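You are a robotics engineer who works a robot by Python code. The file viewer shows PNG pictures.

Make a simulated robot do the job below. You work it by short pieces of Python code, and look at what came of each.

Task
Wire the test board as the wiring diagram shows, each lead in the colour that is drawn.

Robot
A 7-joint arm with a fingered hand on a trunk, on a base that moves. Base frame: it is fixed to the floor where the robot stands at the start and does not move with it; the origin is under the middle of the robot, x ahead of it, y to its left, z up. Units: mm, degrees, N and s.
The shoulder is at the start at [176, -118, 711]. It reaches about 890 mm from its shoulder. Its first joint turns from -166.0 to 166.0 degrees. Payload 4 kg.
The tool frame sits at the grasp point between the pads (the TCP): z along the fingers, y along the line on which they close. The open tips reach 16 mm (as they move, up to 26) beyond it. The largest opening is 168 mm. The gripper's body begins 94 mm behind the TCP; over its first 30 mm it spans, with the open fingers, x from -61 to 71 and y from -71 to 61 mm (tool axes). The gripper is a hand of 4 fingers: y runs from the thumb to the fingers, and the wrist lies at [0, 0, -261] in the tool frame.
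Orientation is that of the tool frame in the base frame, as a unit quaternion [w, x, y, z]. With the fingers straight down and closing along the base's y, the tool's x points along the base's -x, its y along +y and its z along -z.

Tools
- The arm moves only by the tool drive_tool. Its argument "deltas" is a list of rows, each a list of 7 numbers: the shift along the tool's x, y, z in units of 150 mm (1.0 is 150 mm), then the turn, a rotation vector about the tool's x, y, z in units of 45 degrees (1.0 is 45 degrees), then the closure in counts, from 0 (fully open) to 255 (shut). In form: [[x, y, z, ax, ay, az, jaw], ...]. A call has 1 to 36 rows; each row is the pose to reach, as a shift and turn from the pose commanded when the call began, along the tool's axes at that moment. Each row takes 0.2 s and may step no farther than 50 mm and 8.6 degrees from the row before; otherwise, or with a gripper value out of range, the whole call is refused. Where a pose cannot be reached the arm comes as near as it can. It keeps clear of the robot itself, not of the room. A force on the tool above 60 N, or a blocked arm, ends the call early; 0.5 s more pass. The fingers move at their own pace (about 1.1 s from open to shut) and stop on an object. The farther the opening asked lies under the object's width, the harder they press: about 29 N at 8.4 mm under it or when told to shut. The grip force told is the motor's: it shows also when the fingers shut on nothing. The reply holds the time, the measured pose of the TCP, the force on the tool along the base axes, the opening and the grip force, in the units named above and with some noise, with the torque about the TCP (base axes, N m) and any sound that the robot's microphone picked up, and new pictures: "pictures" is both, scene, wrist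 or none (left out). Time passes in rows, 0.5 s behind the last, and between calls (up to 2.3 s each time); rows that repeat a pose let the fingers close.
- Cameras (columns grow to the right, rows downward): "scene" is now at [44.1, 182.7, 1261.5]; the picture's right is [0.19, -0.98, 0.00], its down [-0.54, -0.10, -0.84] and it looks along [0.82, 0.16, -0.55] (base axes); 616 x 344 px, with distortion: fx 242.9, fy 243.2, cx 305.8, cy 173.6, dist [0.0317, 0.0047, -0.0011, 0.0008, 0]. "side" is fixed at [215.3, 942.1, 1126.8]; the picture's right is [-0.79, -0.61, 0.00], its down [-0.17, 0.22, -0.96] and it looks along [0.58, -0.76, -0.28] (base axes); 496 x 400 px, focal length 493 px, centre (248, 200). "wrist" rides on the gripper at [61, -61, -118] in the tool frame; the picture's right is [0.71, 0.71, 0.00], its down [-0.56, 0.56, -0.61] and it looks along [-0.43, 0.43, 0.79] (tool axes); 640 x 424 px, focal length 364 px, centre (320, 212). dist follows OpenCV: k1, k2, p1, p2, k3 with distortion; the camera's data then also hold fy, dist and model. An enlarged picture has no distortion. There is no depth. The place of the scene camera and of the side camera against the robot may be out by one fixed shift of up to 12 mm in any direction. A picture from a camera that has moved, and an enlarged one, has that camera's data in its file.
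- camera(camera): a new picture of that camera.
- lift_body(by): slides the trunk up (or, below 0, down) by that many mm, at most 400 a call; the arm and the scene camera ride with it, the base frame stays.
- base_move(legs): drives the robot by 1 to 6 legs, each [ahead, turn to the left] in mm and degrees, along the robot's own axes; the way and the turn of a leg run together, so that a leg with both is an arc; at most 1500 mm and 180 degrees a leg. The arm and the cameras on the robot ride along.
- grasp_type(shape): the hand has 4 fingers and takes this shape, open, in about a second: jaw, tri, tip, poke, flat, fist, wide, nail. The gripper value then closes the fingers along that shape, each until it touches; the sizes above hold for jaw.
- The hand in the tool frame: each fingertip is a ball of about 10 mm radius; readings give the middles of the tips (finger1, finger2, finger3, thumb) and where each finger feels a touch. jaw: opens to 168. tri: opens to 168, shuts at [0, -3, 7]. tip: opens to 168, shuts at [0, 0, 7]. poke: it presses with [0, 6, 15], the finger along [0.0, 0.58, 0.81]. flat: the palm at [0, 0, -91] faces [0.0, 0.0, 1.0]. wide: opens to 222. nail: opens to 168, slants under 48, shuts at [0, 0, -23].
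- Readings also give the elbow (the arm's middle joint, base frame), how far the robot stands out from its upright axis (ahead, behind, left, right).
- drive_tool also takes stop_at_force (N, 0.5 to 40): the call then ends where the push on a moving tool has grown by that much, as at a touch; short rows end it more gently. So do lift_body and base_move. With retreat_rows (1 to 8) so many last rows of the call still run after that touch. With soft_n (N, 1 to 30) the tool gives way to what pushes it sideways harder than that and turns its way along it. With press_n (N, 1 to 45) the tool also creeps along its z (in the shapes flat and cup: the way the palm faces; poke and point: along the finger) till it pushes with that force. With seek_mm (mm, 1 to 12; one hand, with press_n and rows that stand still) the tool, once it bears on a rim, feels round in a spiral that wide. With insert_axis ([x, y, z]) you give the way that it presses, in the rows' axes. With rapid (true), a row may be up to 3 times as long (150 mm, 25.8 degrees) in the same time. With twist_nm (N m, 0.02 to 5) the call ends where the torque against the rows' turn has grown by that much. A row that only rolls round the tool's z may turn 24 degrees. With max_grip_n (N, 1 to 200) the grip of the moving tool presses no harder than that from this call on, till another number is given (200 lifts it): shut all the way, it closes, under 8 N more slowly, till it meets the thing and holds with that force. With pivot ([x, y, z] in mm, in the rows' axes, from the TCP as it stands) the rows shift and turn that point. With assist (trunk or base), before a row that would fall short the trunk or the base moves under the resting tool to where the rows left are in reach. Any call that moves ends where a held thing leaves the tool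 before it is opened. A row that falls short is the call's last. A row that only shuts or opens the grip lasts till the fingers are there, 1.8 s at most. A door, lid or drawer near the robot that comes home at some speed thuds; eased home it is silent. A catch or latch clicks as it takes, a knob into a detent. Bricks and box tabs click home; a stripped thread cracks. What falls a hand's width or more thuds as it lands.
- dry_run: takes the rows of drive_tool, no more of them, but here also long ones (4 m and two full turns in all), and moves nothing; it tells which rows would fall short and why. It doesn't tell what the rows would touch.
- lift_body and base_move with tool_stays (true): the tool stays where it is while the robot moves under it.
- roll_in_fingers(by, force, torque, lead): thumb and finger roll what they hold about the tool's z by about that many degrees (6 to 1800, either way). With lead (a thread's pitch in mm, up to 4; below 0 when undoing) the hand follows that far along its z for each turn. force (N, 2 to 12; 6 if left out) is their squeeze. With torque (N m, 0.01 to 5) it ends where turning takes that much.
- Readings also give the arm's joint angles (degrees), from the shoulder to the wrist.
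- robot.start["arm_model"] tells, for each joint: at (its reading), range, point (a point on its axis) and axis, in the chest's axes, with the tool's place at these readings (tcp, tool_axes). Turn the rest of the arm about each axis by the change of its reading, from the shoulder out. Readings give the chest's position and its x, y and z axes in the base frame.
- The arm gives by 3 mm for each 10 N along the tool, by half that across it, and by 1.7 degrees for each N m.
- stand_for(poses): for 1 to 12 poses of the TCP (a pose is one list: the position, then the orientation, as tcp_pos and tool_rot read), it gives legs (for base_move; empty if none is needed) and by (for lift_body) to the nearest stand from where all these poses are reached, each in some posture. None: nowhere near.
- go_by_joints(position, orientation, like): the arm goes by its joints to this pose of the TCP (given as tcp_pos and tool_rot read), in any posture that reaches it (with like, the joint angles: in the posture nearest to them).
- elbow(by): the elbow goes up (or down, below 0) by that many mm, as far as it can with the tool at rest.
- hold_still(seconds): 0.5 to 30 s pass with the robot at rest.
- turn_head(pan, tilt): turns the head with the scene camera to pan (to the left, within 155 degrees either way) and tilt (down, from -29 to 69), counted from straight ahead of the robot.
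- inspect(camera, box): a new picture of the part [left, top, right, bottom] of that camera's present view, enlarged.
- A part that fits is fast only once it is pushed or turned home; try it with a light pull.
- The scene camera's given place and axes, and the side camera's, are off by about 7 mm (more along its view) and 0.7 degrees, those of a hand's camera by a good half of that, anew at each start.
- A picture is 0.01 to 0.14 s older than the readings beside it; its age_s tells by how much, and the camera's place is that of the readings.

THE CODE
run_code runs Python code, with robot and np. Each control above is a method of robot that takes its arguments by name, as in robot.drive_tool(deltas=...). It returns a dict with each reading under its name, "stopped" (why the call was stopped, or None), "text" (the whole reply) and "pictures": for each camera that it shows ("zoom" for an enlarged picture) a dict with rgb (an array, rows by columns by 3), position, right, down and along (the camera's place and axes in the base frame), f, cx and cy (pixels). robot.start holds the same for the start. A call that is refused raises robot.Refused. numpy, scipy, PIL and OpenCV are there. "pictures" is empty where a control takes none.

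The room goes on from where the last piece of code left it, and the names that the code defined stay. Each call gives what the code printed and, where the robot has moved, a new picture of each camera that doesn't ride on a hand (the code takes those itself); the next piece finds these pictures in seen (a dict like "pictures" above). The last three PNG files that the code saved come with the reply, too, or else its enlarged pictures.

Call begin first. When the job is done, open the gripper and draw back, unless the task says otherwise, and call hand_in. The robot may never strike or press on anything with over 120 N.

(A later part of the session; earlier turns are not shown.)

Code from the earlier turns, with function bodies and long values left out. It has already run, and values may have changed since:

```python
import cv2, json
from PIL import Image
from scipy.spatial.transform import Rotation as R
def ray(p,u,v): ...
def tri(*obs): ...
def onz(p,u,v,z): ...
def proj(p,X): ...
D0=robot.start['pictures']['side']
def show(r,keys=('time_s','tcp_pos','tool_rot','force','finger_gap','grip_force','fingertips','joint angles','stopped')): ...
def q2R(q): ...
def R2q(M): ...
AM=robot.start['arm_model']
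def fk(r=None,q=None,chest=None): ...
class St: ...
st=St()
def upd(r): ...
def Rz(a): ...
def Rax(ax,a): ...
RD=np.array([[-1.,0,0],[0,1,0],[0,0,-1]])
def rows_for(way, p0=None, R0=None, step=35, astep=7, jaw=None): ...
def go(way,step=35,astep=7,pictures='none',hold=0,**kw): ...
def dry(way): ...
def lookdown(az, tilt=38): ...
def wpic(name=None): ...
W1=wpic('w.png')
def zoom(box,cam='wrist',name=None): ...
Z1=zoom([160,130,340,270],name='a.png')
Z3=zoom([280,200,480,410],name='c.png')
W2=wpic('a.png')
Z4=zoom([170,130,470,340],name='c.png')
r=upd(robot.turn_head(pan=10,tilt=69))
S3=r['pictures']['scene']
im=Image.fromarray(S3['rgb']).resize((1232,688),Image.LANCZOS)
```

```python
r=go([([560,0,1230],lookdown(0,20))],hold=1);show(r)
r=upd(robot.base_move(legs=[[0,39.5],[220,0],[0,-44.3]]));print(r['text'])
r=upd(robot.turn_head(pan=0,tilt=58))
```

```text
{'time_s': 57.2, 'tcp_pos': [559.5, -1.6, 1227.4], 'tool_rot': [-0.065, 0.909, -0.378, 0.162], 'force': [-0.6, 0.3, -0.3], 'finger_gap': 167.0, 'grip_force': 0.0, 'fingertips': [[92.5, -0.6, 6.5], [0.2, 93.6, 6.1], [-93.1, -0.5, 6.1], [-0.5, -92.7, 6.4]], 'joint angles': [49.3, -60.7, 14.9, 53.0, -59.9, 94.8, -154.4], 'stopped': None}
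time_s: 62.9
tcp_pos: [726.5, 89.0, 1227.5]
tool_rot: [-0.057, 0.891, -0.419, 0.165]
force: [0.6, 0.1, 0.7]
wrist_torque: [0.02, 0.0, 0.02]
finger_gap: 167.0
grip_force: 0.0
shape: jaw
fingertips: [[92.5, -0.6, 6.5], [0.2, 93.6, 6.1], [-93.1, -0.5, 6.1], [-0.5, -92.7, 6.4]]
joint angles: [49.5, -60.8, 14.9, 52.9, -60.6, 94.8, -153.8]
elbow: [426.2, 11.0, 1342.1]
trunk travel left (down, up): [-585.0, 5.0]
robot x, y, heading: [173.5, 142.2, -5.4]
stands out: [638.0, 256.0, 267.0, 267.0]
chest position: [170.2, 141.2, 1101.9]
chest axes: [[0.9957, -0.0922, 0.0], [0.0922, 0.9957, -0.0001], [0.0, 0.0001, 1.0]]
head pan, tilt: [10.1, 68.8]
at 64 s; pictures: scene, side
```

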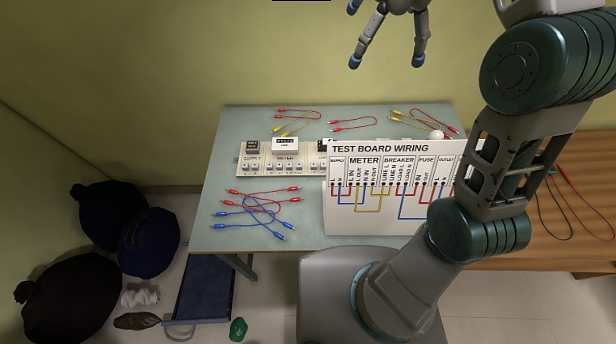

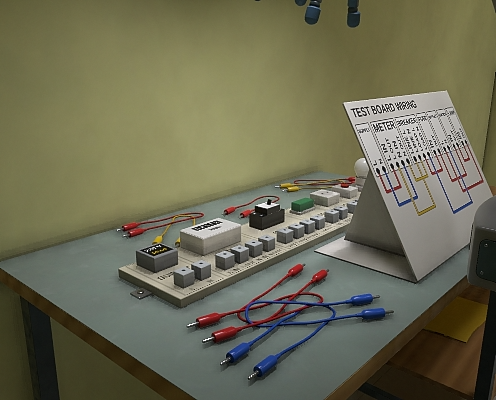

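```python
print(r['tool_rot'],r['tcp_pos'],r.keys())
D=seen['side']
for (u,v) in [(470,283),(474,201),(485,292)]:
    o,d=ray(D,u,v);print(o+d*(310-o[1])/d[1])
TH=-4.93
U=Rz(TH)@np.array([0,-1.,0]);V=Rz(TH)@np.array([1.,0,0]);O=np.array([647.8,526.2,0])
def T(u,v,z): return O+u*U+v*V+np.array([0,0,z])
def Ti(p): d=np.array(p)-O;return np.array([d@U,d@V,p[2]])
print(dry([([620,420,1200],lookdown(20))]))
r=go([([620,420,1200],lookdown(20)),([600,450,1060],lookdown(30))],hold=1);show(r)
W=wpic('a.png');print({k:(np.array(v).tolist()) for k,v in W.items() if k!='rgb'})
```

```text
[-0.057, 0.891, -0.419, 0.165] [726.6, 89.5, 1227.5] dict_keys(['stopped', 'text', 'time_s', 'tcp_pos', 'tool_rot', 'force', 'wrist_torque', 'finger_gap', 'grip_force', 'shape', 'fingertips', 'joint angles', 'elbow', 'trunk travel left (down, up)', 'robot x, y, heading', 'stands out', 'chest position', 'chest axes', 'head pan, tilt', 'pictures'])
[339.3 310.  845.3]
[347.7 310.  953.7]
[320.5 310.  838.4]
every row is in reach
fingertips at the last pose, as now bent (base frame): [[694.0, 377.0, 1236.0], [597.0, 341.0, 1154.0], [552.0, 465.0, 1154.0], [649.0, 501.0, 1236.0]]
{'time_s': 66.8, 'tcp_pos': [617.1, 425.5, 1175.2], 'tool_rot': [-0.173, 0.928, -0.19, 0.269], 'force': [0.2, -0.5, -0.6], 'finger_gap': 167.0, 'grip_force': 0.1, 'fingertips': [[92.5, -0.6, 6.5], [0.2, 93.6, 6.1], [-93.1, -0.5, 6.1], [-0.5, -92.7, 6.4]], 'joint angles': [51.1, -114.0, 52.6, 3.4, -83.4, 111.2, -112.4], 'stopped': None}
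{'position': [613.3, 426.8, 1320.0], 'right': [0.3724, -0.9281, 0.0069], 'down': [-0.9281, -0.3723, 0.0123], 'along': [-0.0089, -0.0111, -0.9999], 'f': 364.2, 'cx': 320.0, 'cy': 212.0, 'age_s': 0.023}
at 67 s; pictures: scene, side, a.png
```

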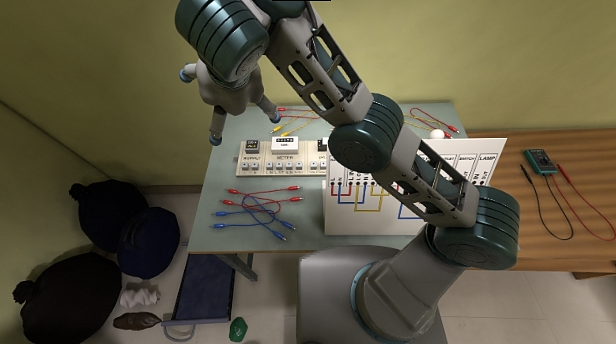

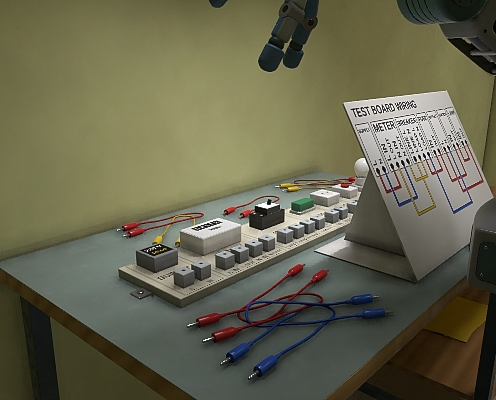

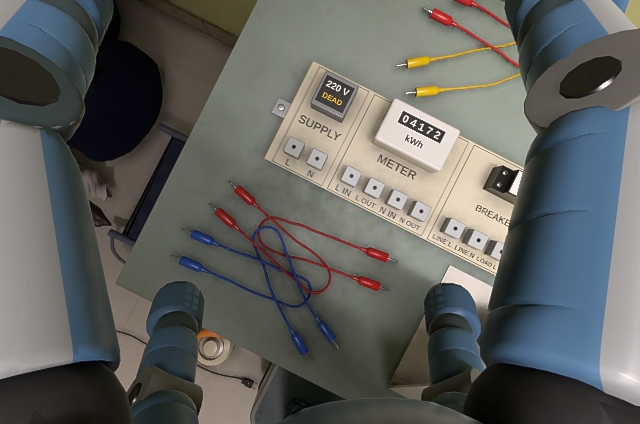

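```python
from scipy.optimize import least_squares
LO=np.array([a for a,b in AM['range']]);HI=np.array([b for a,b in AM['range']])
AP=np.array(AM['point']);AA=np.array(AM['axis']);AA/=np.linalg.norm(AA,axis=1)[:,None];AT=np.array(AM['at'])
KK=[np.array([[0,-a[2],a[1]],[a[2],0,-a[0]],[-a[1],a[0],0]]) for a in AA]
def chest_of(r): return np.array(r['chest position']),np.array(r['chest axes']).T
def fk2(q,chest):
    cp,ca=chest;Rm=ca.copy();t=cp.copy();pts=[];axs=[]
    for i in range(7):
        pts.append(Rm@AP[i]+t);axs.append(Rm@AA[i])
        a=np.radians(q[i]-AT[i]);Ri=np.eye(3)+np.sin(a)*KK[i]+(1-np.cos(a))*KK[i]@KK[i]
        t=t+Rm@(AP[i]-Ri@AP[i]);Rm=Rm@Ri
    pts.append(Rm@np.array(AM['tcp'])+t)
    return np.array(pts),np.array(axs),Rm@np.array(AM['tool_axes']).T
def ik(p,M,q0,chest=None,fix0=None,w=0.02):
    chest=chest or chest_of(st.r);q0=np.clip(np.array(q0,float),LO+1.01,HI-1.01)
    def f(q):
        P,_,Rm=fk2(q,chest)
        return np.r_[P[7]-p,5*np.degrees(R.from_matrix(Rm@M.T).as_rotvec()),w*(q-q0),0 if fix0 is None else (q[0]-fix0)]
    s=least_squares(f,q0,bounds=(LO+1,HI-1),max_nfev=60)
    return s.x,np.linalg.norm(s.fun[:6])
print(Ti([582,218.7,1059]),Ti([548.6,-206,1057]),Ti([441.5,226.7,790]),Ti([433.9,230.4,793]),Ti([603.6,223.2,793]),Ti([585.9,137.2,793]))
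P,A,Rm=fk2(st.r['joint angles'],chest_of(st.r));print(P,st.p)
S=robot.inspect(camera='scene',box=[150,0,560,300])['pictures']['zoom']
def overlay(S,items,name):
    im=S['rgb'].copy()
    for X,rad in items:
        c=proj(S,X);dist=(X-S['position'])@S['along']
        if dist>10: cv2.circle(im,(int(c[0]),int(c[1])),int(rad*S['f']/dist),(0,255,0),1)
    Image.fromarray(im).resize((im.shape[1]*2,im.shape[0]*2),Image.LANCZOS).save(name)
overlay(S,[(p,50) for p in P[2:7]],'a.png')
```

```text
[ 312.   -39.1 1059. ] [ 738.   -35.9 1057. ] [ 316.1 -179.8  790. ] [ 313.1 -187.7  793. ] [305.7 -18.  793. ] [392.9 -28.2 793. ]
[[ 230.1  135.1  939.9]
 [ 322.1   -3.  1019.9]
 [ 322.1   -3.  1099.7]
 [ 445.2  191.5 1230.5]
 [ 528.2  322.7 1378.6]
 [ 469.2  368.5 1383.4]
 [ 508.7  383.9 1327.7]
 [ 616.4  425.7 1175.8]] [ 617.1  425.5 1175.2]
at 67 s; pictures: a.png
```

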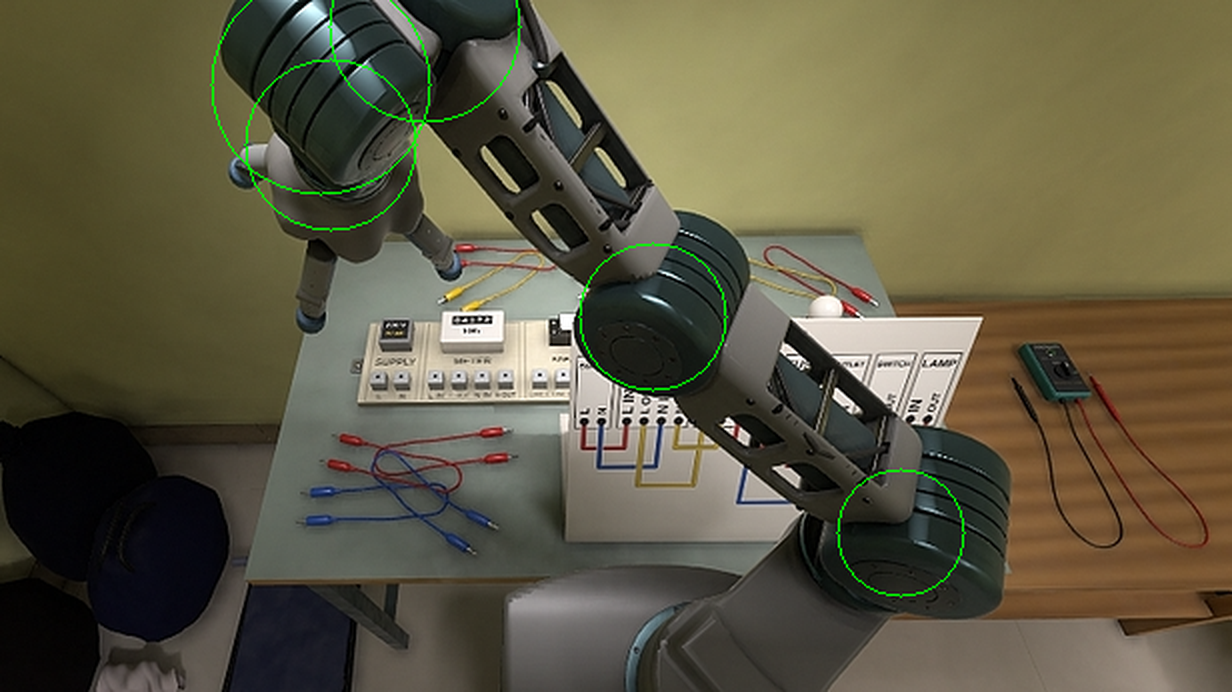

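```python
def arm_spheres(q,chest):
    P,A,Rm=fk2(q,chest);S=[]
    def seg(a,b,r,n,name):
        for t in np.linspace(0,1,n): S.append((a+(b-a)*t,r,name))
    seg(P[0]+[0,0,30],P[1]-[0,0,30],65,4,'link0')
    seg(P[2]-A[2]*35,P[2]+A[2]*35,62,3,'shoulder')
    for s in(-1,1):
        seg(P[2]+s*A[2]*20,P[3]+s*A[2]*15,45,9,'upper');seg(P[3]+s*A[2]*15,P[4]+s*A[2]*12,42,8,'fore')
    seg(P[3]-A[2]*28,P[3]+A[2]*28,52,3,'elbow')
    seg(P[4]-A[4]*25,P[4]+A[4]*25,45,3,'yaw')
    seg(P[4],P[5],38,3,'w');seg(P[5]-A[5]*25,P[5]+A[5]*25,44,3,'pitch')
    return S+hand_spheres(P[7],Rm)
def hand_spheres(p,Rm):
    S=[]
    def seg(a,b,r,n,name):
        for t in np.linspace(0,1,n): S.append((p+Rm@(np.array(a)*(1-t)+np.array(b)*t),r,name))
    seg([0,0,-261],[0,0,-170],38,5,'neck');seg([0,0,-150],[0,0,-125],52,2,'palm')
    seg([30,-30,-160],[72,-72,-130],22,4,'cam')
    for s in(-1,1):
        seg([s*45,0,-115],[s*92,0,-60],16,4,'outer');seg([s*92,0,-60],[s*124,0,-12],12,5,'outer')
        seg([0,s*45,-115],[0,s*58,-42],16,4,'pinch')
    return S
def pt_tri(p,a,b,c):
    n=np.cross(b-a,c-a);n/=np.linalg.norm(n);h=(p-a)@n;q=p-h*n
    if all(np.cross(y-x,q-x)@n>=0 for x,y in((a,b),(b,c),(c,a))): return abs(h)
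    return min(np.linalg.norm(p-(x+np.clip((p-x)@(y-x)/((y-x)@(y-x)),0,1)*(y-x))) for x,y in((a,b),(b,c),(c,a)))
CT=dict(u0=305,u1=738,vt=-36,zt=1061,vb=-184,zb=793)
def card_dist(p):
    t=Ti(p);a=np.array([CT['vb'],CT['zb']]);b=np.array([CT['vt'],CT['zt']]);x=t[1:]
    d2=np.linalg.norm(x-(a+np.clip((x-a)@(b-a)/((b-a)@(b-a)),0,1)*(b-a)))
    du=max(CT['u0']-t[0],t[0]-CT['u1'],0)
    return np.hypot(d2,du)
FINS=[[np.array([u,-28.,793]),np.array([u,-184.,793]),np.array([u,-66.,1005])] for u in(392,648)]
def clearance(S):
    best=(1e9,'')
    for X,rad,name in S:
        d=card_dist(X)-rad
        if d<best[0]: best=(round(d),name+'-card')
        t=Ti(X)
        if t[1]<30 and t[2]<1060 and name in('outer','pinch','cam','palm'):
            for F in FINS:
                if abs(t[0]-F[0][0])<60:
                    d=pt_tri(t,*F)-rad
                    if d<best[0]: best=(round(d),name+'-fin')
    return best
def down(az):
    # upright tool whose x axis points to base azimuth az
    return Rz(az-180)@RD
ch=chest_of(st.r)
for az in (0,90,180,270):
  for q0 in (-60,-20,20,60):
    q,e=ik([560,480,900],down(az),[q0,-q0-40,10,90,0,80,0],fix0=q0)
    print(az,q,round(e,1),clearance(arm_spheres(q,ch)))
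```

```text
0 [-60.   13.   12.9 124.5  -0.   42.6 131.8] 0.0 (132, 'link0-card')
0 [-20.  -46.   18.6 116.1  -0.   45.3 150.7] 0.0 (67, 'link0-card')
0 [ 20.  -91.8  38.4  83.7  -0.   57.8 156.6] 0.0 (68, 'link0-card')
0 [  56.8 -125.1   75.5   15.6    1.2   88.6  151.8] 1.8 (97, 'elbow-card')
90 [-60.   13.   12.9 124.5  -0.   42.6  41.7] 0.0 (122, 'outer-card')
90 [-20.  -45.9  18.6 116.1  -0.   45.3  60.7] 0.0 (67, 'link0-card')
90 [ 20.  -91.8  38.4  83.8  -0.   57.8  66.6] 0.0 (68, 'link0-card')
90 [  56.9 -125.    75.5   15.7    0.4   88.6   62.5] 1.8 (97, 'elbow-card')
180 [-60.   13.   13.  124.4   0.   42.6 -48.2] 0.0 (132, 'link0-card')
180 [-20.  -46.   18.7 116.   -0.   45.3 -29.3] 0.0 (67, 'link0-card')
180 [ 20.  -91.8  38.4  83.7  -0.   57.9 -23.4] 0.0 (68, 'link0-card')
180 [  56.8 -124.8   75.5   15.7   -0.3   88.6  -26.9] 1.8 (96, 'elbow-card')
270 [ -60.    12.9   13.   124.4    0.    42.6 -138.2] 0.0 (122, 'outer-card')
270 [ -20.   -46.    18.7  116.    -0.    45.3 -119.2] 0.0 (67, 'link0-card')
270 [  20.   -91.8   38.5   83.7   -0.    57.9 -113.4] 0.0 (68, 'link0-card')
270 [  56.8 -124.7   75.5   15.6   -1.1   88.6 -116.2] 1.8 (96, 'elbow-card')
at 67 s; pictures: none, as the robot has not moved
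```

```python
q,e=ik([560,470,1160],down(180),[-45,0,10,90,0,80,0],fix0=-45);print(q,e)
r=upd(robot.go_by_joints(position=[560,470,1160],orientation=R2q(down(180)),like=q.tolist()));show(r);print(r['chest position'])
def check(way,n_mm=40,verbose=False,q0=None):
    q=np.array(st.r['joint angles'] if q0 is None else q0,float);ch=chest_of(st.r);pa,Ra=st.p,st.R;worst=(1e9,'');emax=0;lim=1e9
    for w in way:
        pb=np.array(w[0],float);Rb=Ra if w[1] is None else w[1];rv=R.from_matrix(Ra.T@Rb).as_rotvec()
        n=max(1,int(np.ceil(max(np.linalg.norm(pb-pa)/n_mm,np.degrees(np.linalg.norm(rv))/15))))
        for i in range(1,n+1):
            p=pa+(pb-pa)*i/n;M=Ra@R.from_rotvec(rv*i/n).as_matrix()
            q,e=ik(p,M,q,ch);emax=max(emax,e);c=clearance(arm_spheres(q,ch));lim=min(lim,np.min(np.minimum(q-LO,HI-q)))
            if c[0]<worst[0]: worst=c
        pa,Ra=pb,Rb
    return dict(clear=worst,err=round(emax,1),lim=round(lim),q=np.round(q).tolist())
def mv(way,minclear=12,chk=True,**kw):
    if chk:
        c=check(way)
        if c['clear'][0]<minclear or c['err']>3: raise RuntimeError(str(c))
    r=go(way,**kw)
    e=np.linalg.norm(st.p-np.array(way[-1][0]))
    if e>4 and not r['stopped']: print('SHORT by',round(e,1),[l for l in r['text'].split('\n') if 'short' in l])
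    c2=clearance(arm_spheres(np.array(r['joint angles']),chest_of(r)))
    if c2[0]<25: print('clearance now',c2)
    return r
r=mv([([560,470,950],down(180))],hold=1);show(r);print(r['chest position'])
W=wpic('a.png')
```

```text
[-45.   -8.7  -2.9  88.6  -0.1  94.3 -41.5] 0.037911023447504376
{'time_s': 70.2, 'tcp_pos': [559.9, 470.4, 1159.6], 'tool_rot': [0.001, 0.0, 1.0, -0.001], 'force': [0.4, 0.1, -0.7], 'finger_gap': 167.0, 'grip_force': 0.1, 'fingertips': [[92.5, -0.6, 6.5], [0.2, 93.6, 6.1], [-93.1, -0.5, 6.1], [-0.5, -92.7, 6.4]], 'joint angles': [-43.0, -11.5, -2.9, 88.9, -1.6, 94.0, -39.0], 'stopped': None}
[170.6, 142.2, 1101.5]
{'time_s': 72.0, 'tcp_pos': [560.9, 469.7, 949.9], 'tool_rot': [0.0, -0.001, 1.0, 0.002], 'force': [0.1, -0.3, -0.6], 'finger_gap': 167.0, 'grip_force': 0.0, 'fingertips': [[92.5, -0.6, 6.5], [0.2, 93.6, 6.1], [-93.1, -0.5, 6.1], [-0.5, -92.7, 6.4]], 'joint angles': [-42.4, -12.4, 4.9, 123.1, -0.3, 51.9, -40.2], 'stopped': None}
[170.6, 142.0, 1101.2]
at 72 s; pictures: scene, side, a.png
```

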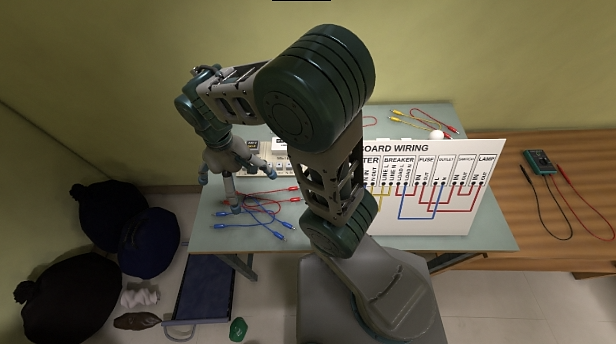

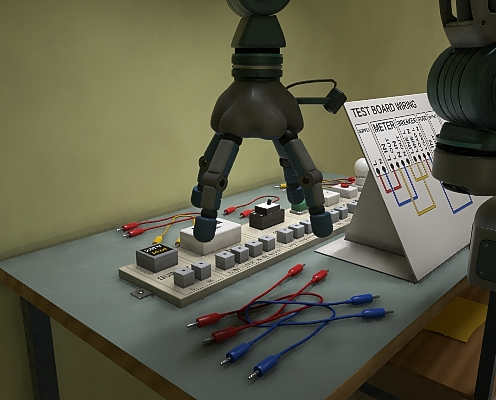

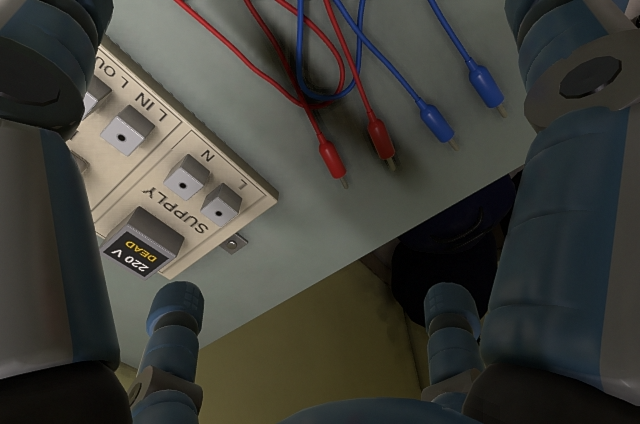

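```python
names=['SL','SN','MLI','MLO','MNI','MNO','BLL','BLN','BOL','BON','FI','FO','OL','ON','WI','WO','LI','LO']
px=dict(SL=(Z1,125,153),SN=(Z1,194,185),MLI=(Z1,294,231),MLO=(Z1,362,263),MNI=(Z1,429,295),MNO=(Z1,497,326),BLL=(Z3,242,107),BLN=(Z3,287,128),BOL=(Z3,331,148),BON=(Z3,376,168),
 FI=(W2,281,275),FO=(Z4,18,302),OL=(Z4,90,302),ON=(Z4,139,302),WI=(Z4,213,302),WO=(Z4,263,302),LI=(Z4,336,302),LO=(Z4,386,302))
SK={k:onz(*v,830) for k,v in px.items()}
for k in names: print(k,SK[k],Ti(SK[k]))
def zoomat(X,half=55,cam='wrist',base=None):
    base=base or robot.camera(camera=cam)['pictures'][cam]
    c=proj(base,X);h,w=base['rgb'].shape[:2];hh=half*h/w
    cx=np.clip(c[0],half,w-half);cy=np.clip(c[1],hh,h-hh)
    return zoom([cx-half,cy-hh,cx+half,cy+hh],cam)
def sheet(ims,name,cols=2,scale=1):
    ims=[i['rgb'] if isinstance(i,dict) else i for i in ims]
    w=max(i.shape[1] for i in ims);h=max(i.shape[0] for i in ims);rows=(len(ims)+cols-1)//cols
    S=np.zeros((rows*h,cols*w,3),np.uint8)
    for k,i in enumerate(ims): S[k//cols*h:k//cols*h+i.shape[0],k%cols*w:k%cols*w+i.shape[1]]=i
    im=Image.fromarray(S)
    if scale!=1: im=im.resize((int(im.width*scale),int(im.height*scale)),Image.LANCZOS)
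    im.save(name)
views=[]
for p,az in [([620,400,930],180),([640,470,930],130),([720,480,940],60),([740,430,950],10),([680,430,1000],90),([690,400,930],240),([680,440,930],290)]:
    r=mv([(p,down(az))],hold=2);W=wpic();views.append((dict(r),W))
sheet([w for _,w in views],'a.png',cols=3,scale=0.8)
```

```text
SL [675.3 492.2 830. ] [ 31.5  30.3 830. ]
SN [672.2 456.6 830. ] [ 67.2  30.3 830. ]
MLI [668.  405.1 830. ] [118.9  30.5 830. ]
MLO [664.7 369.9 830. ] [154.2  30.3 830. ]
MNI [661.4 335.2 830. ] [189.1  29.9 830. ]
MNO [658.6 300.2 830. ] [224.2  30.2 830. ]
BLL [654.1 248.7 830. ] [275.9  30.1 830. ]
BLN [651.  213.9 830. ] [310.9  30.  830. ]
BOL [648.3 179.9 830. ] [345.   30.3 830. ]
BON [645.9 145.2 830. ] [379.7  30.8 830. ]
FI [642.2  98.9 830. ] [426.2  31.1 830. ]
FO [638.7  71.  830. ] [454.3  30.  830. ]
OL [634.4  20.5 830. ] [505.   30.1 830. ]
ON [631.5 -13.9 830. ] [539.5  30.2 830. ]
WI [627.1 -65.8 830. ] [591.6  30.2 830. ]
WO [ 624.1 -100.8  830. ] [626.7  30.3 830. ]
LI [ 619.8 -152.   830. ] [678.1  30.3 830. ]
LO [ 616.8 -187.   830. ] [713.2  30.4 830. ]
at 90 s; pictures: scene, side, a.png
```

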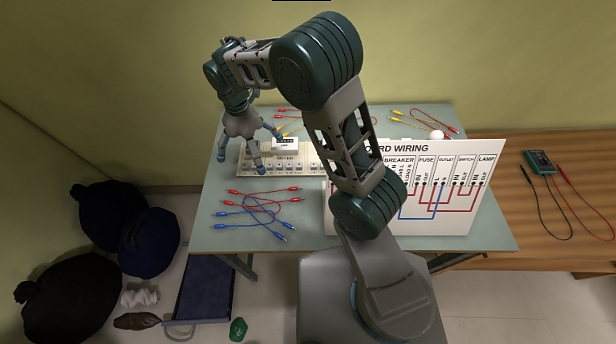

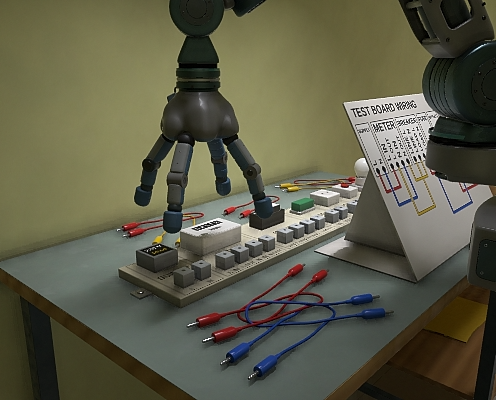

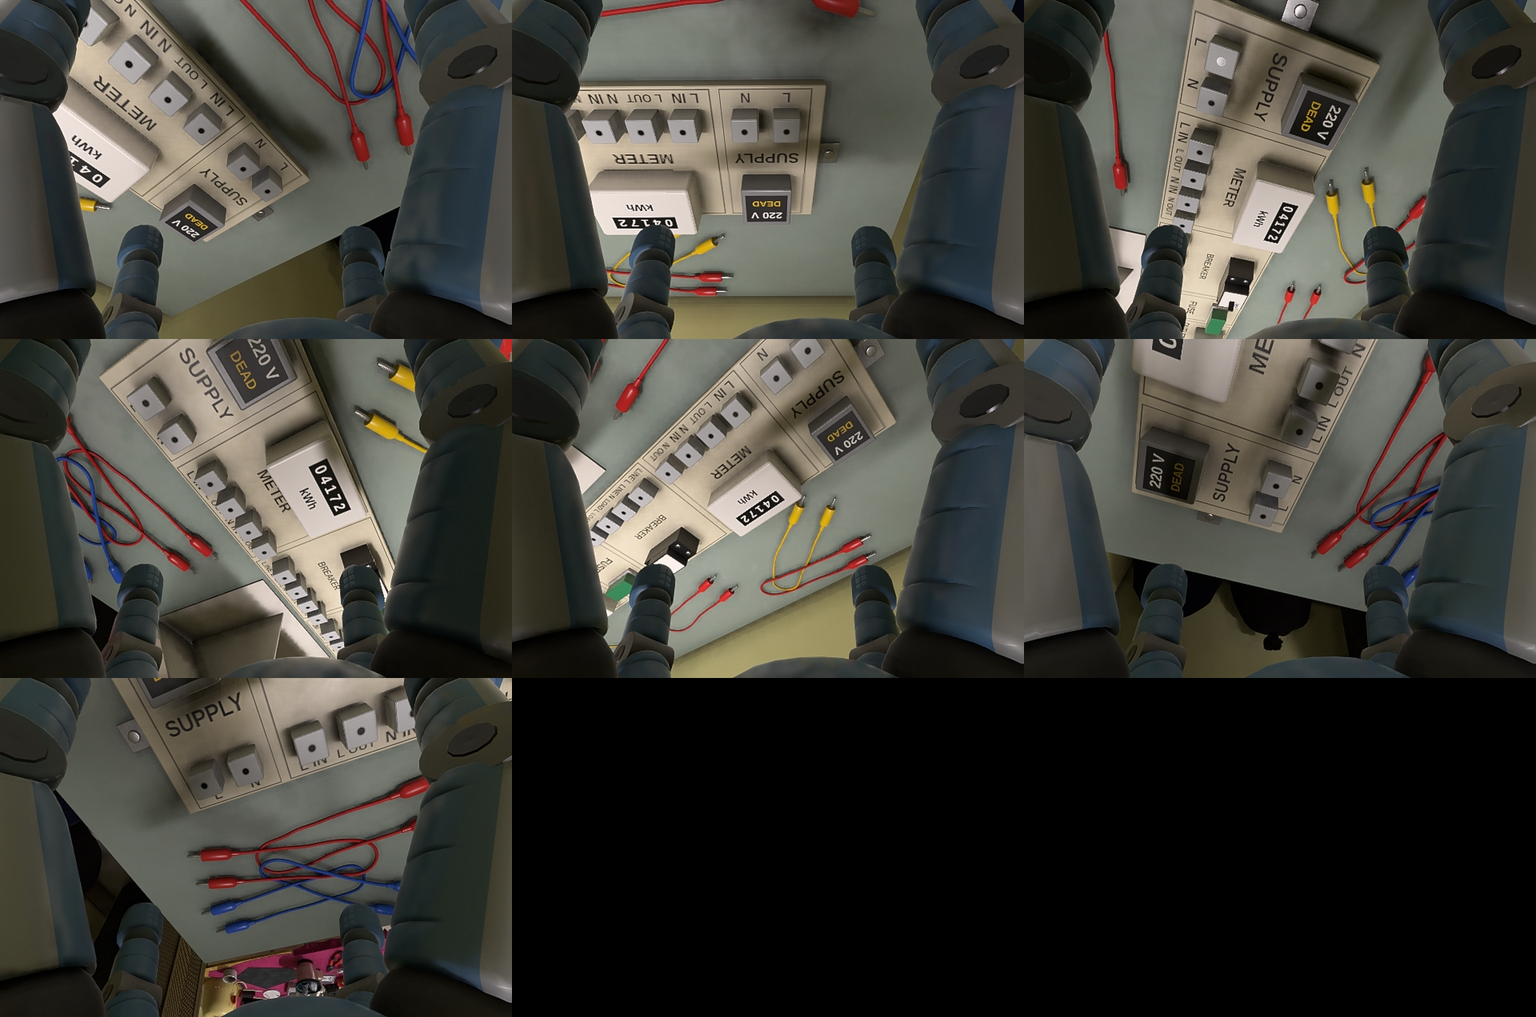

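```python
from scipy import ndimage as ndi
def findhole(W,X,srch=13):
    c=proj(W,X);dist=(X-W['position'])@W['along'];rad=2.6*W['f']/dist
    h,w=W['rgb'].shape[:2]
    if not(12<c[0]<w-12 and 12<c[1]<h-12): return None
    g=W['rgb'].astype(float).mean(2)
    resp=(ndi.gaussian_filter(g,rad*1.5)-ndi.gaussian_filter(g,rad*0.55))/(ndi.gaussian_filter(g,rad*1.5)+5)
    ring=np.minimum.reduce([ndi.shift(ndi.gaussian_filter(g,1),(rad*1.9*np.sin(a),rad*1.9*np.cos(a)),order=1,mode='nearest') for a in np.arange(8)*np.pi/4])
    sc=(ring-ndi.gaussian_filter(g,rad*0.4))/(ring+8)
    yy,xx=np.mgrid[:h,:w];m=np.hypot(xx-c[0],yy-c[1])<srch
    i=np.argmax(np.where(m,sc,-9));y,x=divmod(i,w)
    if sc[y,x]<0.3: return None
    m=np.hypot(xx-x,yy-y)<rad*1.6;wt=np.clip(ring[y,x]*0.85-g,0,None)*m
    return np.array([(wt*xx).sum()/wt.sum()+.5,(wt*yy).sum()/wt.sum()+.5])
obs=[];ims=[]
for vi,(rr,W) in enumerate(views):
    im=W['rgb'].copy()
    for k in names[:8]:
        f=findhole(W,SK[k])
        if f is not None: obs.append((vi,k,f));cv2.circle(im,(int(f[0]),int(f[1])),7,(0,255,0),1)
    ims.append(im)
def corr(W,c):
    B=np.array([W['right'],W['down'],W['along']]).T
    B2=B@R.from_rotvec(np.radians(c[3:6])).as_matrix()
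    W2=dict(W);W2['position']=np.array(W['position'])+B@c[:3];W2['right'],W2['down'],W2['along']=B2.T
    return W2
ks=sorted({k for _,k,_ in obs},key=names.index)
def res(x):
    return np.concatenate([proj(corr(views[vi][1],x[:6]),x[6+3*ks.index(k):9+3*ks.index(k)])-f for vi,k,f in obs]+[x[:3]/8,x[3:6]/0.8])
s=least_squares(res,np.r_[np.zeros(6),np.concatenate([SK[k] for k in ks])],loss='soft_l1',f_scale=0.7)
print(np.round(s.x[:6],2).tolist(),len(obs))
e=s.fun[:-6].reshape(-1,2)
for vi in range(len(views)): print(vi,[(k,np.round(ee,1).tolist()) for (v,k,f),ee in zip(obs,e) if v==vi])
for i,k in enumerate(ks): print(k,s.x[6+3*i:9+3*i],Ti(s.x[6+3*i:9+3*i]))
sheet(ims,'a.png',cols=3,scale=0.8)
```

```text
[10.55, 2.67, -0.92, -0.61, -1.64, -0.1] 28
0 []
1 []
2 [('SN', [-1.8, 0.0]), ('MLI', [-0.6, -0.1]), ('MLO', [0.0, -0.6]), ('MNI', [-0.2, -0.1]), ('MNO', [-5.3, 24.1])]
3 [('SL', [0.3, 0.0]), ('SN', [0.6, -1.4]), ('MLI', [1.0, -1.4]), ('MLO', [0.8, -1.5]), ('MNI', [-0.3, -0.5]), ('MNO', [0.5, -2.0]), ('BLL', [0.0, 0.0]), ('BLN', [0.2, 0.3])]
4 [('SN', [-1.0, 0.7]), ('MLI', [-1.2, 1.1]), ('MLO', [-0.8, 1.0]), ('MNI', [-0.2, 1.0]), ('MNO', [0.2, -0.4]), ('BLL', [0.0, -0.0]), ('BLN', [0.1, -0.4])]
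5 [('SL', [1.6, 0.5]), ('SN', [1.0, 0.8]), ('MLI', [0.8, 1.4]), ('MLO', [0.2, 2.2])]
6 [('SL', [-0.3, -0.4]), ('SN', [-1.1, -0.7]), ('MLI', [-0.3, -0.5]), ('MLO', [0.5, -0.1])]
SL [679.1 483.2 847.6] [ 40.2  34.9 847.6]
SN [676.  449.2 846.9] [ 74.3  34.7 846.9]
MLI [671.2 398.6 847.3] [125.2  34.3 847.3]
MLO [668.  364.6 848. ] [159.3  34.  848. ]
MNI [664.7 331.8 850.8] [192.2  33.5 850.8]
MNO [661.2 296.8 848.2] [227.4  33.1 848.2]
BLL [656.  247.5 851.4] [276.9  32.1 851.4]
BLN [652.5 213.2 851.7] [311.4  31.5 851.7]
at 90 s; pictures: a.png
```

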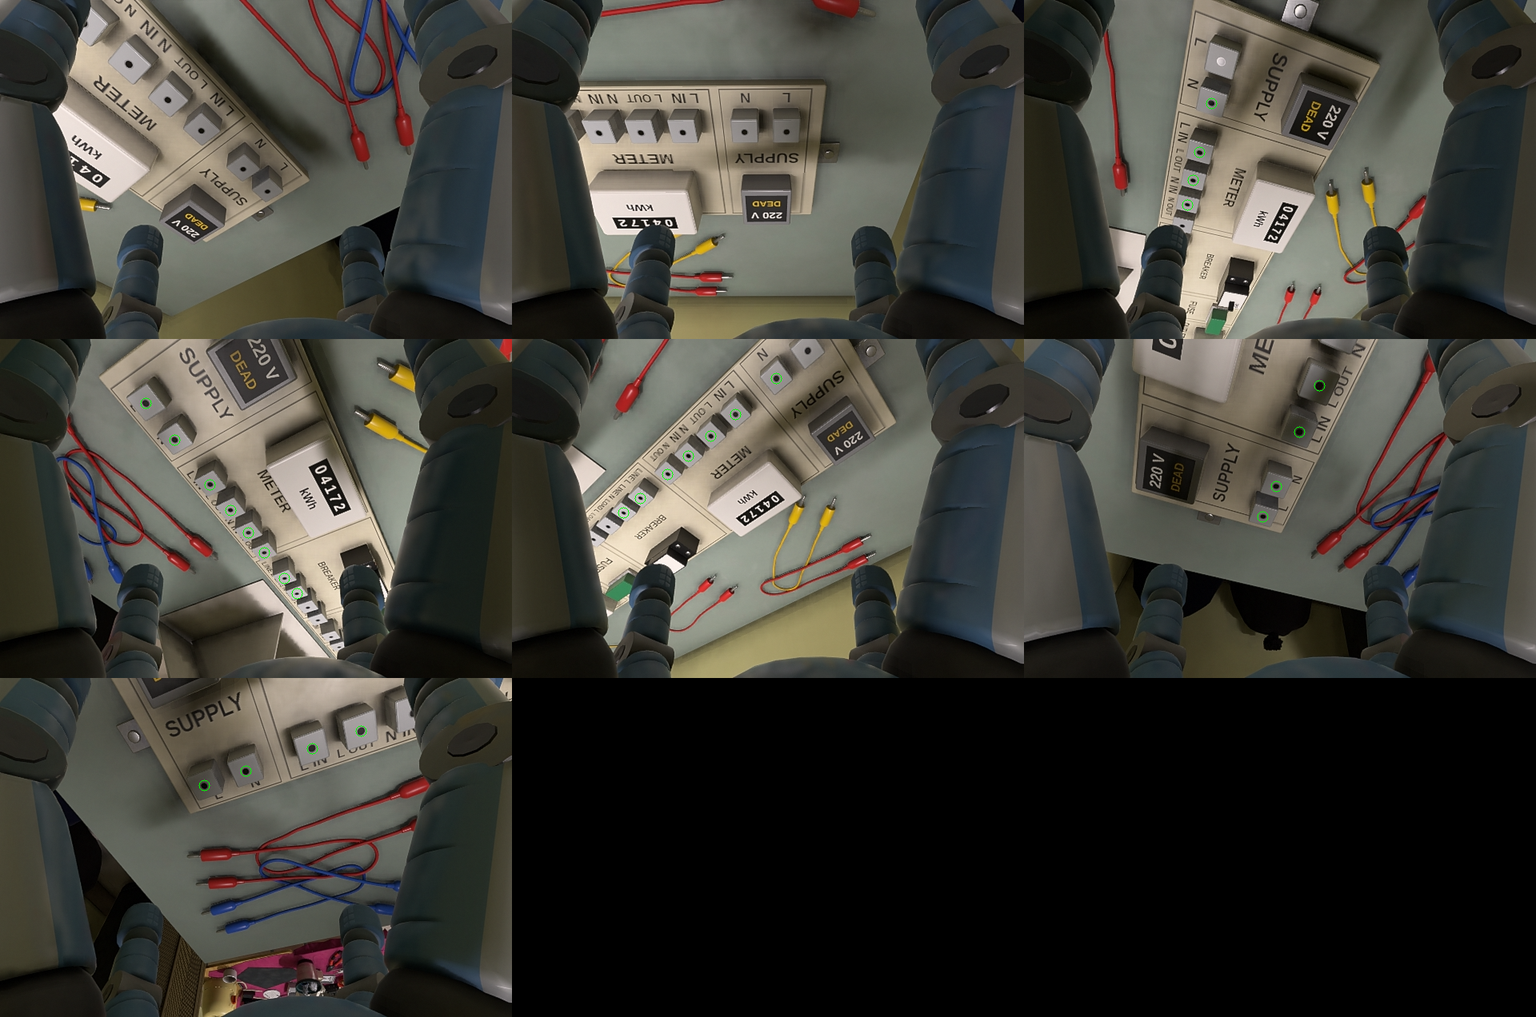

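```python
for k in names: SK[k]=onz(*px[k],847)
for p,M in [([690,440,960],lookdown(60,25)),([660,450,960],Rax([0,1,0],-20)@down(200)),([660,440,970],Rax([1,0,0],-18)@down(180)),([680,470,950],Rax([1,0,0],22)@down(100)),([700,440,960],Rax([0,1,0],-22)@down(60))]:
    try:
        r=mv([(p,M)],hold=2);W=wpic();views.append((dict(r),W))
    except Exception as ex: print(ex)
def fit(SKi,c0,srch):
    global obs,ks
    obs=[]
    for vi,(rr,W) in enumerate(views):
        for k in names[:10]:
            f=findhole(corr(W,c0),SKi[k],srch)
            if f is not None: obs.append((vi,k,f))
    for it in range(2):
        ks=[k for k in names if sum(o[1]==k for o in obs)>=2];obs=[o for o in obs if o[1] in ks]
        s=least_squares(res,np.r_[c0,np.concatenate([SKi[k] for k in ks])],loss='soft_l1',f_scale=0.7)
        e=s.fun[:-6].reshape(-1,2)
        if it==0: obs=[o for o,ee in zip(obs,e) if np.linalg.norm(ee)<4]
    return s,e
s,e=fit(SK,np.zeros(6),14)
SK2=dict(SK);SK2.update({k:s.x[6+3*i:9+3*i] for i,k in enumerate(ks)})
s,e=fit(SK2,s.x[:6],8)
print(np.round(s.x[:6],2).tolist(),len(obs),e.std())
for vi in range(len(views)): print(vi,[(k,np.round(ee,1).tolist()) for (v,k,f),ee in zip(obs,e) if v==vi])
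for i,k in enumerate(ks): print(k,s.x[6+3*i:9+3*i],Ti(s.x[6+3*i:9+3*i]))
```

```text
{'clear': (17, 'elbow-card'), 'err': np.float64(42.8), 'lim': 1, 'q': [47.0, -90.0, 74.0, 3.0, -75.0, 79.0, -171.0]}
[7.84, -4.02, 8.01, -0.63, -1.05, -0.09] 55 0.9018784161708522
0 [('SL', [1.2, 0.4]), ('SN', [1.2, 0.5]), ('MLI', [0.9, 0.8]), ('MLO', [0.7, 1.5]), ('MNI', [0.5, 1.2])]
1 [('SL', [-0.8, 0.1]), ('SN', [-0.4, -0.5]), ('MLI', [-0.9, -0.9]), ('MLO', [-0.9, -0.8]), ('MNI', [-1.4, -1.6])]
2 [('SN', [-0.8, 0.7]), ('MLI', [-0.1, 0.4]), ('MLO', [0.1, 0.1]), ('MNI', [-0.1, -0.3])]
3 [('SL', [0.3, -0.5]), ('SN', [0.6, -1.8]), ('MLI', [1.0, -1.7]), ('MLO', [0.8, -1.6]), ('MNI', [0.5, -1.2]), ('MNO', [-0.5, -0.7]), ('BLL', [-0.3, -0.5]), ('BLN', [-0.2, -0.3]), ('BOL', [-0.1, -0.1])]
4 [('SL', [0.0, 2.0]), ('SN', [0.1, 1.7]), ('MLI', [-0.3, 1.7]), ('MLO', [-0.3, 1.5]), ('MNI', [-0.8, 1.0]), ('MNO', [-0.8, 0.4]), ('BLL', [-0.2, 0.5]), ('BLN', [-0.1, 0.3]), ('BOL', [-0.0, 0.1])]
5 [('SL', [0.5, 1.6]), ('SN', [-0.1, 2.1]), ('MLI', [-0.1, 2.7]), ('MLO', [-0.1, 3.3])]
6 [('SL', [-0.8, -0.6]), ('SN', [-1.4, -1.1]), ('MLI', [-0.4, -1.0]), ('MLO', [0.7, -0.6])]
7 [('SL', [0.2, -0.2]), ('SN', [-0.0, -0.4])]
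8 [('SL', [0.7, -0.0]), ('SN', [1.1, 0.0]), ('MLI', [0.9, -0.6]), ('MLO', [0.7, -0.8])]
9 [('SL', [-1.1, -0.1]), ('SN', [-0.7, -0.4]), ('MLI', [-0.7, -0.5]), ('MLO', [-0.2, -0.9])]
10 [('SN', [-0.0, 0.4]), ('MLI', [0.4, 0.4]), ('MLO', [0.7, 0.3]), ('MNI', [0.4, 0.2]), ('MNO', [0.3, -0.0])]
SL [679.8 483.1 838.2] [ 40.2  35.6 838.2]
SN [676.9 449.4 837.5] [ 74.   35.6 837.5]
MLI [672.2 399.1 837.6] [124.6  35.2 837.6]
MLO [668.9 365.1 838.2] [158.7  34.9 838.2]
MNI [665.2 330.9 838.5] [193.1  34.1 838.5]
MNO [661.6 297.9 839.9] [226.3  33.3 839.9]
BLL [657.2 248.7 841.3] [275.7  33.2 841.3]
BLN [654.  214.7 841.7] [309.8  32.9 841.7]
BOL [650.8 180.9 842.3] [343.7  32.6 842.3]
at 100 s; pictures: scene, side
```

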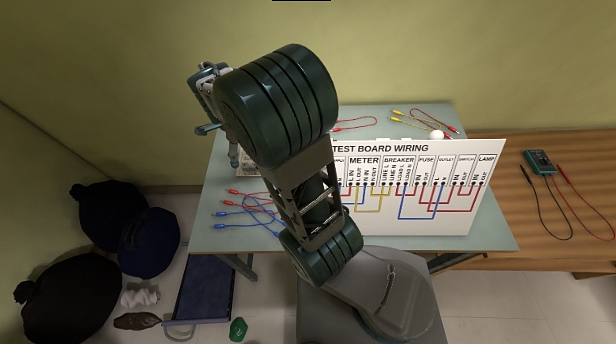

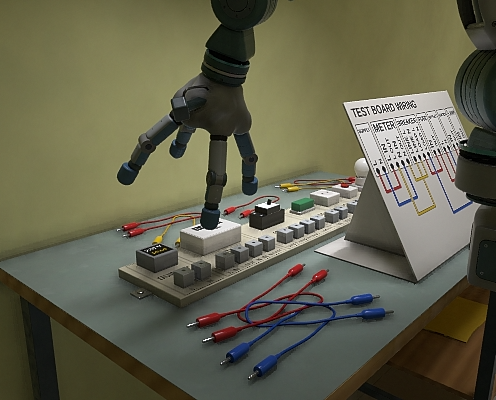

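```python
def corr(W,c):
    B=np.array([W['right'],W['down'],W['along']]).T
    B2=B@R.from_rotvec(np.radians(c[3:6])).as_matrix()
    W2=dict(W);W2['position']=np.array(W['position'])+B@c[:3];W2['right'],W2['down'],W2['along']=B2.T
    if len(c)>6: W2['f']=W['f']*(1+c[6]/100)
    return W2
nv=len(views)
def unpack(x):
    c=x[:7];z,x0,th=x[7:10];us=x[10:10+len(ks)];pv=x[10+len(ks):].reshape(nv,6)
    P={k:np.array([x0+np.sin(np.radians(th))*u,483-np.cos(np.radians(th))*u,z]) for k,u in zip(ks,us)}
    return c,P,pv
def res2(x,fs=3):
    c,P,pv=unpack(x)
    Ws=[corr(corr(views[i][1],pv[i]),c) for i in range(nv)]
    return np.concatenate([(proj(Ws[vi],P[k])-f)/0.3 for vi,k,f in obs]+[c[:3]/5,c[3:6]/0.6,[c[6]/fs],(pv[:,:3]/0.5).ravel(),(pv[:,3:]/0.15).ravel()])
for fs in (3,0.01):
    x0=np.r_[np.zeros(7),840,680,-5,[483-SK2[k][1] for k in ks],np.zeros(6*nv)]
    s2=least_squares(res2,x0,args=(fs,));c,P,pv=unpack(s2.x)
    cov=np.linalg.inv(s2.jac.T@s2.jac)
    print(np.round(c,2).tolist(),np.round(np.sqrt(np.diag(cov))[:10],2).tolist(),s2.cost,s2.x[7:10+len(ks)],(s2.fun[:2*len(obs)]*.3).std())
    print(np.round(pv,1))
```

```text
[3.62, 0.33, 7.21, 0.3, -0.1, 0.11, 0.19] [0.83, 1.0, 1.83, 0.15, 0.22, 0.24, 0.69, 1.49, 0.37, 0.3] 11.304221511208711 [837.8 679.8  -5.1  -0.3  33.9  84.2 118.5 152.7 186.9 237.3 271.5 305.8] 0.05644787692937324
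[[ 0.2  0.1  0.2 -0.   0.1 -0.1]
 [ 0.  -0.2 -0.4  0.1 -0.1  0. ]
 [-0.2  0.2  0.  -0.  -0.  -0.1]
 [ 0.1 -0.4  0.2  0.1  0.1  0. ]
 [-0.2  0.7  0.1 -0.3 -0.1  0.1]
 [ 0.   0.4  0.2 -0.1  0.  -0. ]
 [-0.1 -0.4 -0.1  0.1 -0.  -0. ]
 [-0.  -0.1 -0.1  0.  -0.  -0. ]
 [ 0.1 -0.   0.   0.   0.   0. ]
 [-0.2 -0.2 -0.1  0.1 -0.1 -0. ]
 [ 0.3 -0.  -0.  -0.   0.   0.1]]
[3.61, 0.38, 7.54, 0.3, -0.09, 0.11, 0.0] [0.83, 0.98, 1.36, 0.15, 0.22, 0.24, 0.01, 1.49, 0.37, 0.3] 11.340993180409807 [837.8 679.8  -5.1  -0.3  33.9  84.2 118.5 152.7 186.9 237.4 271.7 306. ] 0.05601684906343302
[[ 0.2  0.1  0.2 -0.   0.1 -0. ]
 [ 0.  -0.2 -0.4  0.1 -0.1  0. ]
 [-0.2  0.2  0.  -0.  -0.  -0.1]
 [ 0.1 -0.4  0.2  0.1  0.1  0. ]
 [-0.2  0.7  0.1 -0.3 -0.1  0.1]
 [ 0.   0.4  0.2 -0.1  0.  -0. ]
 [-0.1 -0.4 -0.1  0.1 -0.  -0. ]
 [-0.  -0.1 -0.1  0.  -0.  -0. ]
 [ 0.1 -0.   0.1  0.   0.   0. ]
 [-0.2 -0.2 -0.1  0.1 -0.1  0. ]
 [ 0.3 -0.  -0.  -0.   0.   0.1]]
at 100 s; pictures: none, as the robot has not moved
```

```python
CC=c[:6].copy();ZS=837.8
_wpic0=wpic;_zoom0=zoom
def wpic(name=None): return corr(_wpic0(name),CC)
def zoom(box,cam='wrist',name=None):
    p=_zoom0(box,cam,name);return corr(p,CC) if cam=='wrist' else p
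def zoomat(X,half=55,cam='wrist',base=None):
    base=base or (wpic() if cam=='wrist' else robot.camera(camera=cam)['pictures'][cam])
    c=proj(base,X);h,w=base['rgb'].shape[:2];hh=half*h/w
    cx=np.clip(c[0],half,w-half);cy=np.clip(c[1],hh,h-hh)
    return zoom([cx-half,cy-hh,cx+half,cy+hh],cam)
for k in names:
    W_,u,v=px[k];SK[k]=onz(corr(W_,CC),u,v,ZS);print(k,SK[k],Ti(SK[k]),P.get(k))
V_=[corr(corr(views[i][1],pv[i]),CC) for i in range(nv)]
sc=1/0.8
# board corner, meter/supply heights and a plug tip from several views
def vp(i,X,Y): return (V_[i],(X-512*(i%3))*sc,(Y-339*(i//3))*sc)
print('board FL top',tri(vp(0,309,180),vp(1,827,84),vp(3,100,374),vp(6,191,812)))
print('red tip',tri(vp(0,366,169),vp(5,1311,556),vp(6,190,854)))
print('supply top corner',tri(vp(1,792,193),vp(5,1191,498),vp(4,841,405)))
r=mv([([560,520,930],down(120))],hold=2);W=wpic('a.png')
```

```text
SL [679.4 484.9 837.8] [ 38.5  35.  837.8] [679.8 483.3 837.8]
SN [676.3 450.3 837.8] [ 73.2  35.  837.8] [676.8 449.2 837.8]
MLI [672.1 400.2 837.8] [123.5  35.1 837.8] [672.3 399.1 837.8]
MLO [668.9 366.  837.8] [157.7  34.8 837.8] [669.2 365.  837.8]
MNI [665.6 332.3 837.8] [191.6  34.4 837.8] [666.2 330.9 837.8]
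MNO [662.9 298.4 837.8] [225.7  34.6 837.8] [663.1 296.8 837.8]
BLL [658.4 248.5 837.8] [275.8  34.4 837.8] [658.7 246.6 837.8]
BLN [655.3 214.7 837.8] [309.7  34.3 837.8] [655.6 212.4 837.8]
BOL [652.7 181.7 837.8] [342.8  34.5 837.8] [652.6 178.2 837.8]
BON [650.3 148.2 837.8] [376.4  35.  837.8] None
FI [647.6  95.1 837.8] [429.6  36.9 837.8] None
FO [643.4  61.5 837.8] [463.3  35.6 837.8] None
OL [639.2  12.5 837.8] [512.5  35.6 837.8] None
ON [636.3 -20.8 837.8] [545.9  35.6 837.8] None
WI [632.  -71.1 837.8] [596.5  35.6 837.8] None
WO [ 629.  -105.1  837.8] [630.6  35.6 837.8] None
LI [ 624.8 -154.7  837.8] [680.3  35.6 837.8] None
LO [ 621.8 -188.6  837.8] [714.4  35.5 837.8] None
board FL top (array([653.8, 519.1, 811.2]), [0.9, 0.6, 0.6, 1.2])
red tip (array([607.4, 551.7, 805.5]), [1.7, 0.6, 1.7])
supply top corner (array([741.1, 479.5, 839.5]), [5.8, 2.8, 6.3])
at 102 s; pictures: scene, side, a.png
```

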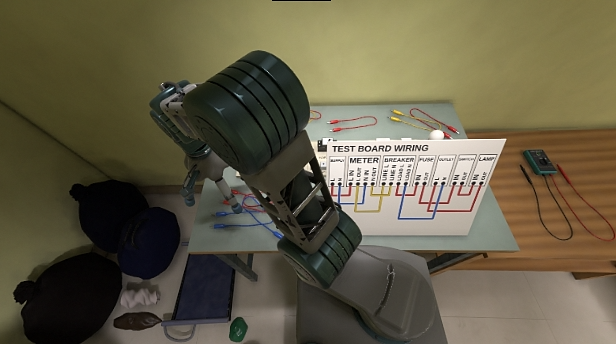

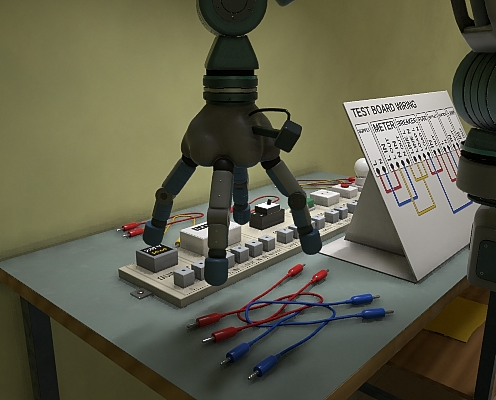

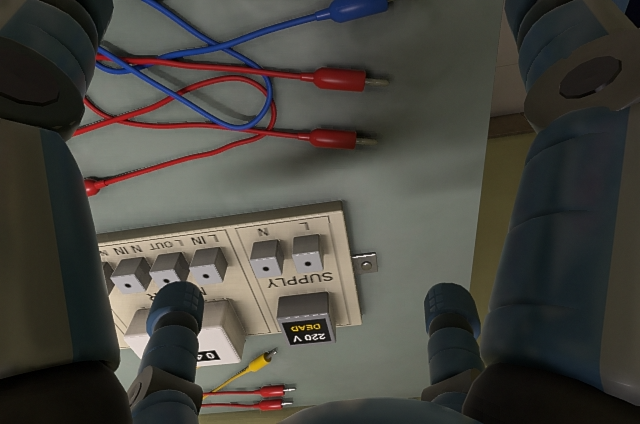

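```python
oldT=T
cardpts=[oldT(305,-36,1061),oldT(738,-36,1061),oldT(305,-184,793)]
TH=-5.0;U=Rz(TH)@np.array([0,-1.,0]);V=Rz(TH)@np.array([1.,0,0]);O=np.array([679.8,483.3,0])
print([Ti(p) for p in cardpts])
SU=dict(zip(names,[0,34.2,84.5,118.8,153,187.2,237.6,271.8,306,340.2,390.6,424.8,475.2,509.4,559.8,594,644.4,678.6]))
def ortho(pics,u0,u1,v0,v1,z,s=3,grid=20,name=None,marks=()):
    uu,vv=np.meshgrid(u0+(np.arange(int((u1-u0)*s))+.5)/s,v1-(np.arange(int((v1-v0)*s))+.5)/s)
    X=O+uu[...,None]*U+vv[...,None]*V+np.array([0,0,z]);out=np.zeros(uu.shape+(3,),np.uint8)
    for p in pics:
        d=X-p['position'];a=d@p['along'];x=p['cx']+p['f']*(d@p['right'])/a-.5;y=p['cy']+p['f']*(d@p['down'])/a-.5
        h,w=p['rgb'].shape[:2];m=(a>0)&(x>=0)&(y>=0)&(x<=w-1)&(y<=h-1)
        out[m]=cv2.remap(p['rgb'],x.astype(np.float32),y.astype(np.float32),cv2.INTER_CUBIC)[m]
    raw=out.copy()
    out=np.clip((out/255.)**0.75*255,0,255).astype(np.uint8)
    if grid:
        for u in np.arange(np.ceil(u0/grid)*grid,u1,grid):
            x=int((u-u0)*s)
            cv2.putText(out,str(int(u)),(x-12,11),0,0.38,(255,255,255),1,cv2.LINE_AA)
            for v in np.arange(np.ceil(v0/grid)*grid,v1,grid): cv2.drawMarker(out,(x,int((v1-v)*s)),(255,255,255),cv2.MARKER_CROSS,5,1)
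        for v in np.arange(np.ceil(v0/grid)*grid,v1,grid): cv2.putText(out,str(int(v)),(0,int((v1-v)*s)+4),0,0.38,(255,255,0),1,cv2.LINE_AA)
    for m in marks: cv2.circle(out,(int((m[0]-u0)*s),int((v1-m[1])*s)),3,(0,255,0),-1)
    if name: Image.fromarray(out).save(name)
    return raw
def tiles(x0=110,x1=500,y0=0,y1=300,nx=2,ny=2):
    out=[wpic()]
    w=(x1-x0)/nx;h=(y1-y0)/ny
    for j in range(ny):
        for i in range(nx): out.append(zoom([max(0,x0+i*w-3),max(0,y0+j*h-3),min(640,x0+(i+1)*w+3),min(424,y0+(j+1)*h+3)]))
    return out
CT=dict(u0=264,u1=700,vt=-69,zt=1062,vb=-219,zb=798)
FINS=[[np.array([u,-60.,800]),np.array([u,-219.,800]),np.array([u,-100.,1005])] for u in(352,608)]
r=mv([(T(60,-190,1010),down(130))],hold=2)
pics=tiles()
ortho(pics,-140,280,-270,40,802,s=3,name='a.png');Image.fromarray(pics[0]['rgb']).save('b.png')
```

```text
[array([ 265.1,  -71.2, 1061. ]), array([ 698.1,  -70.7, 1061. ]), array([ 265.3, -219.2,  793. ])]
at 104 s; pictures: scene, side, a.png, b.png
```

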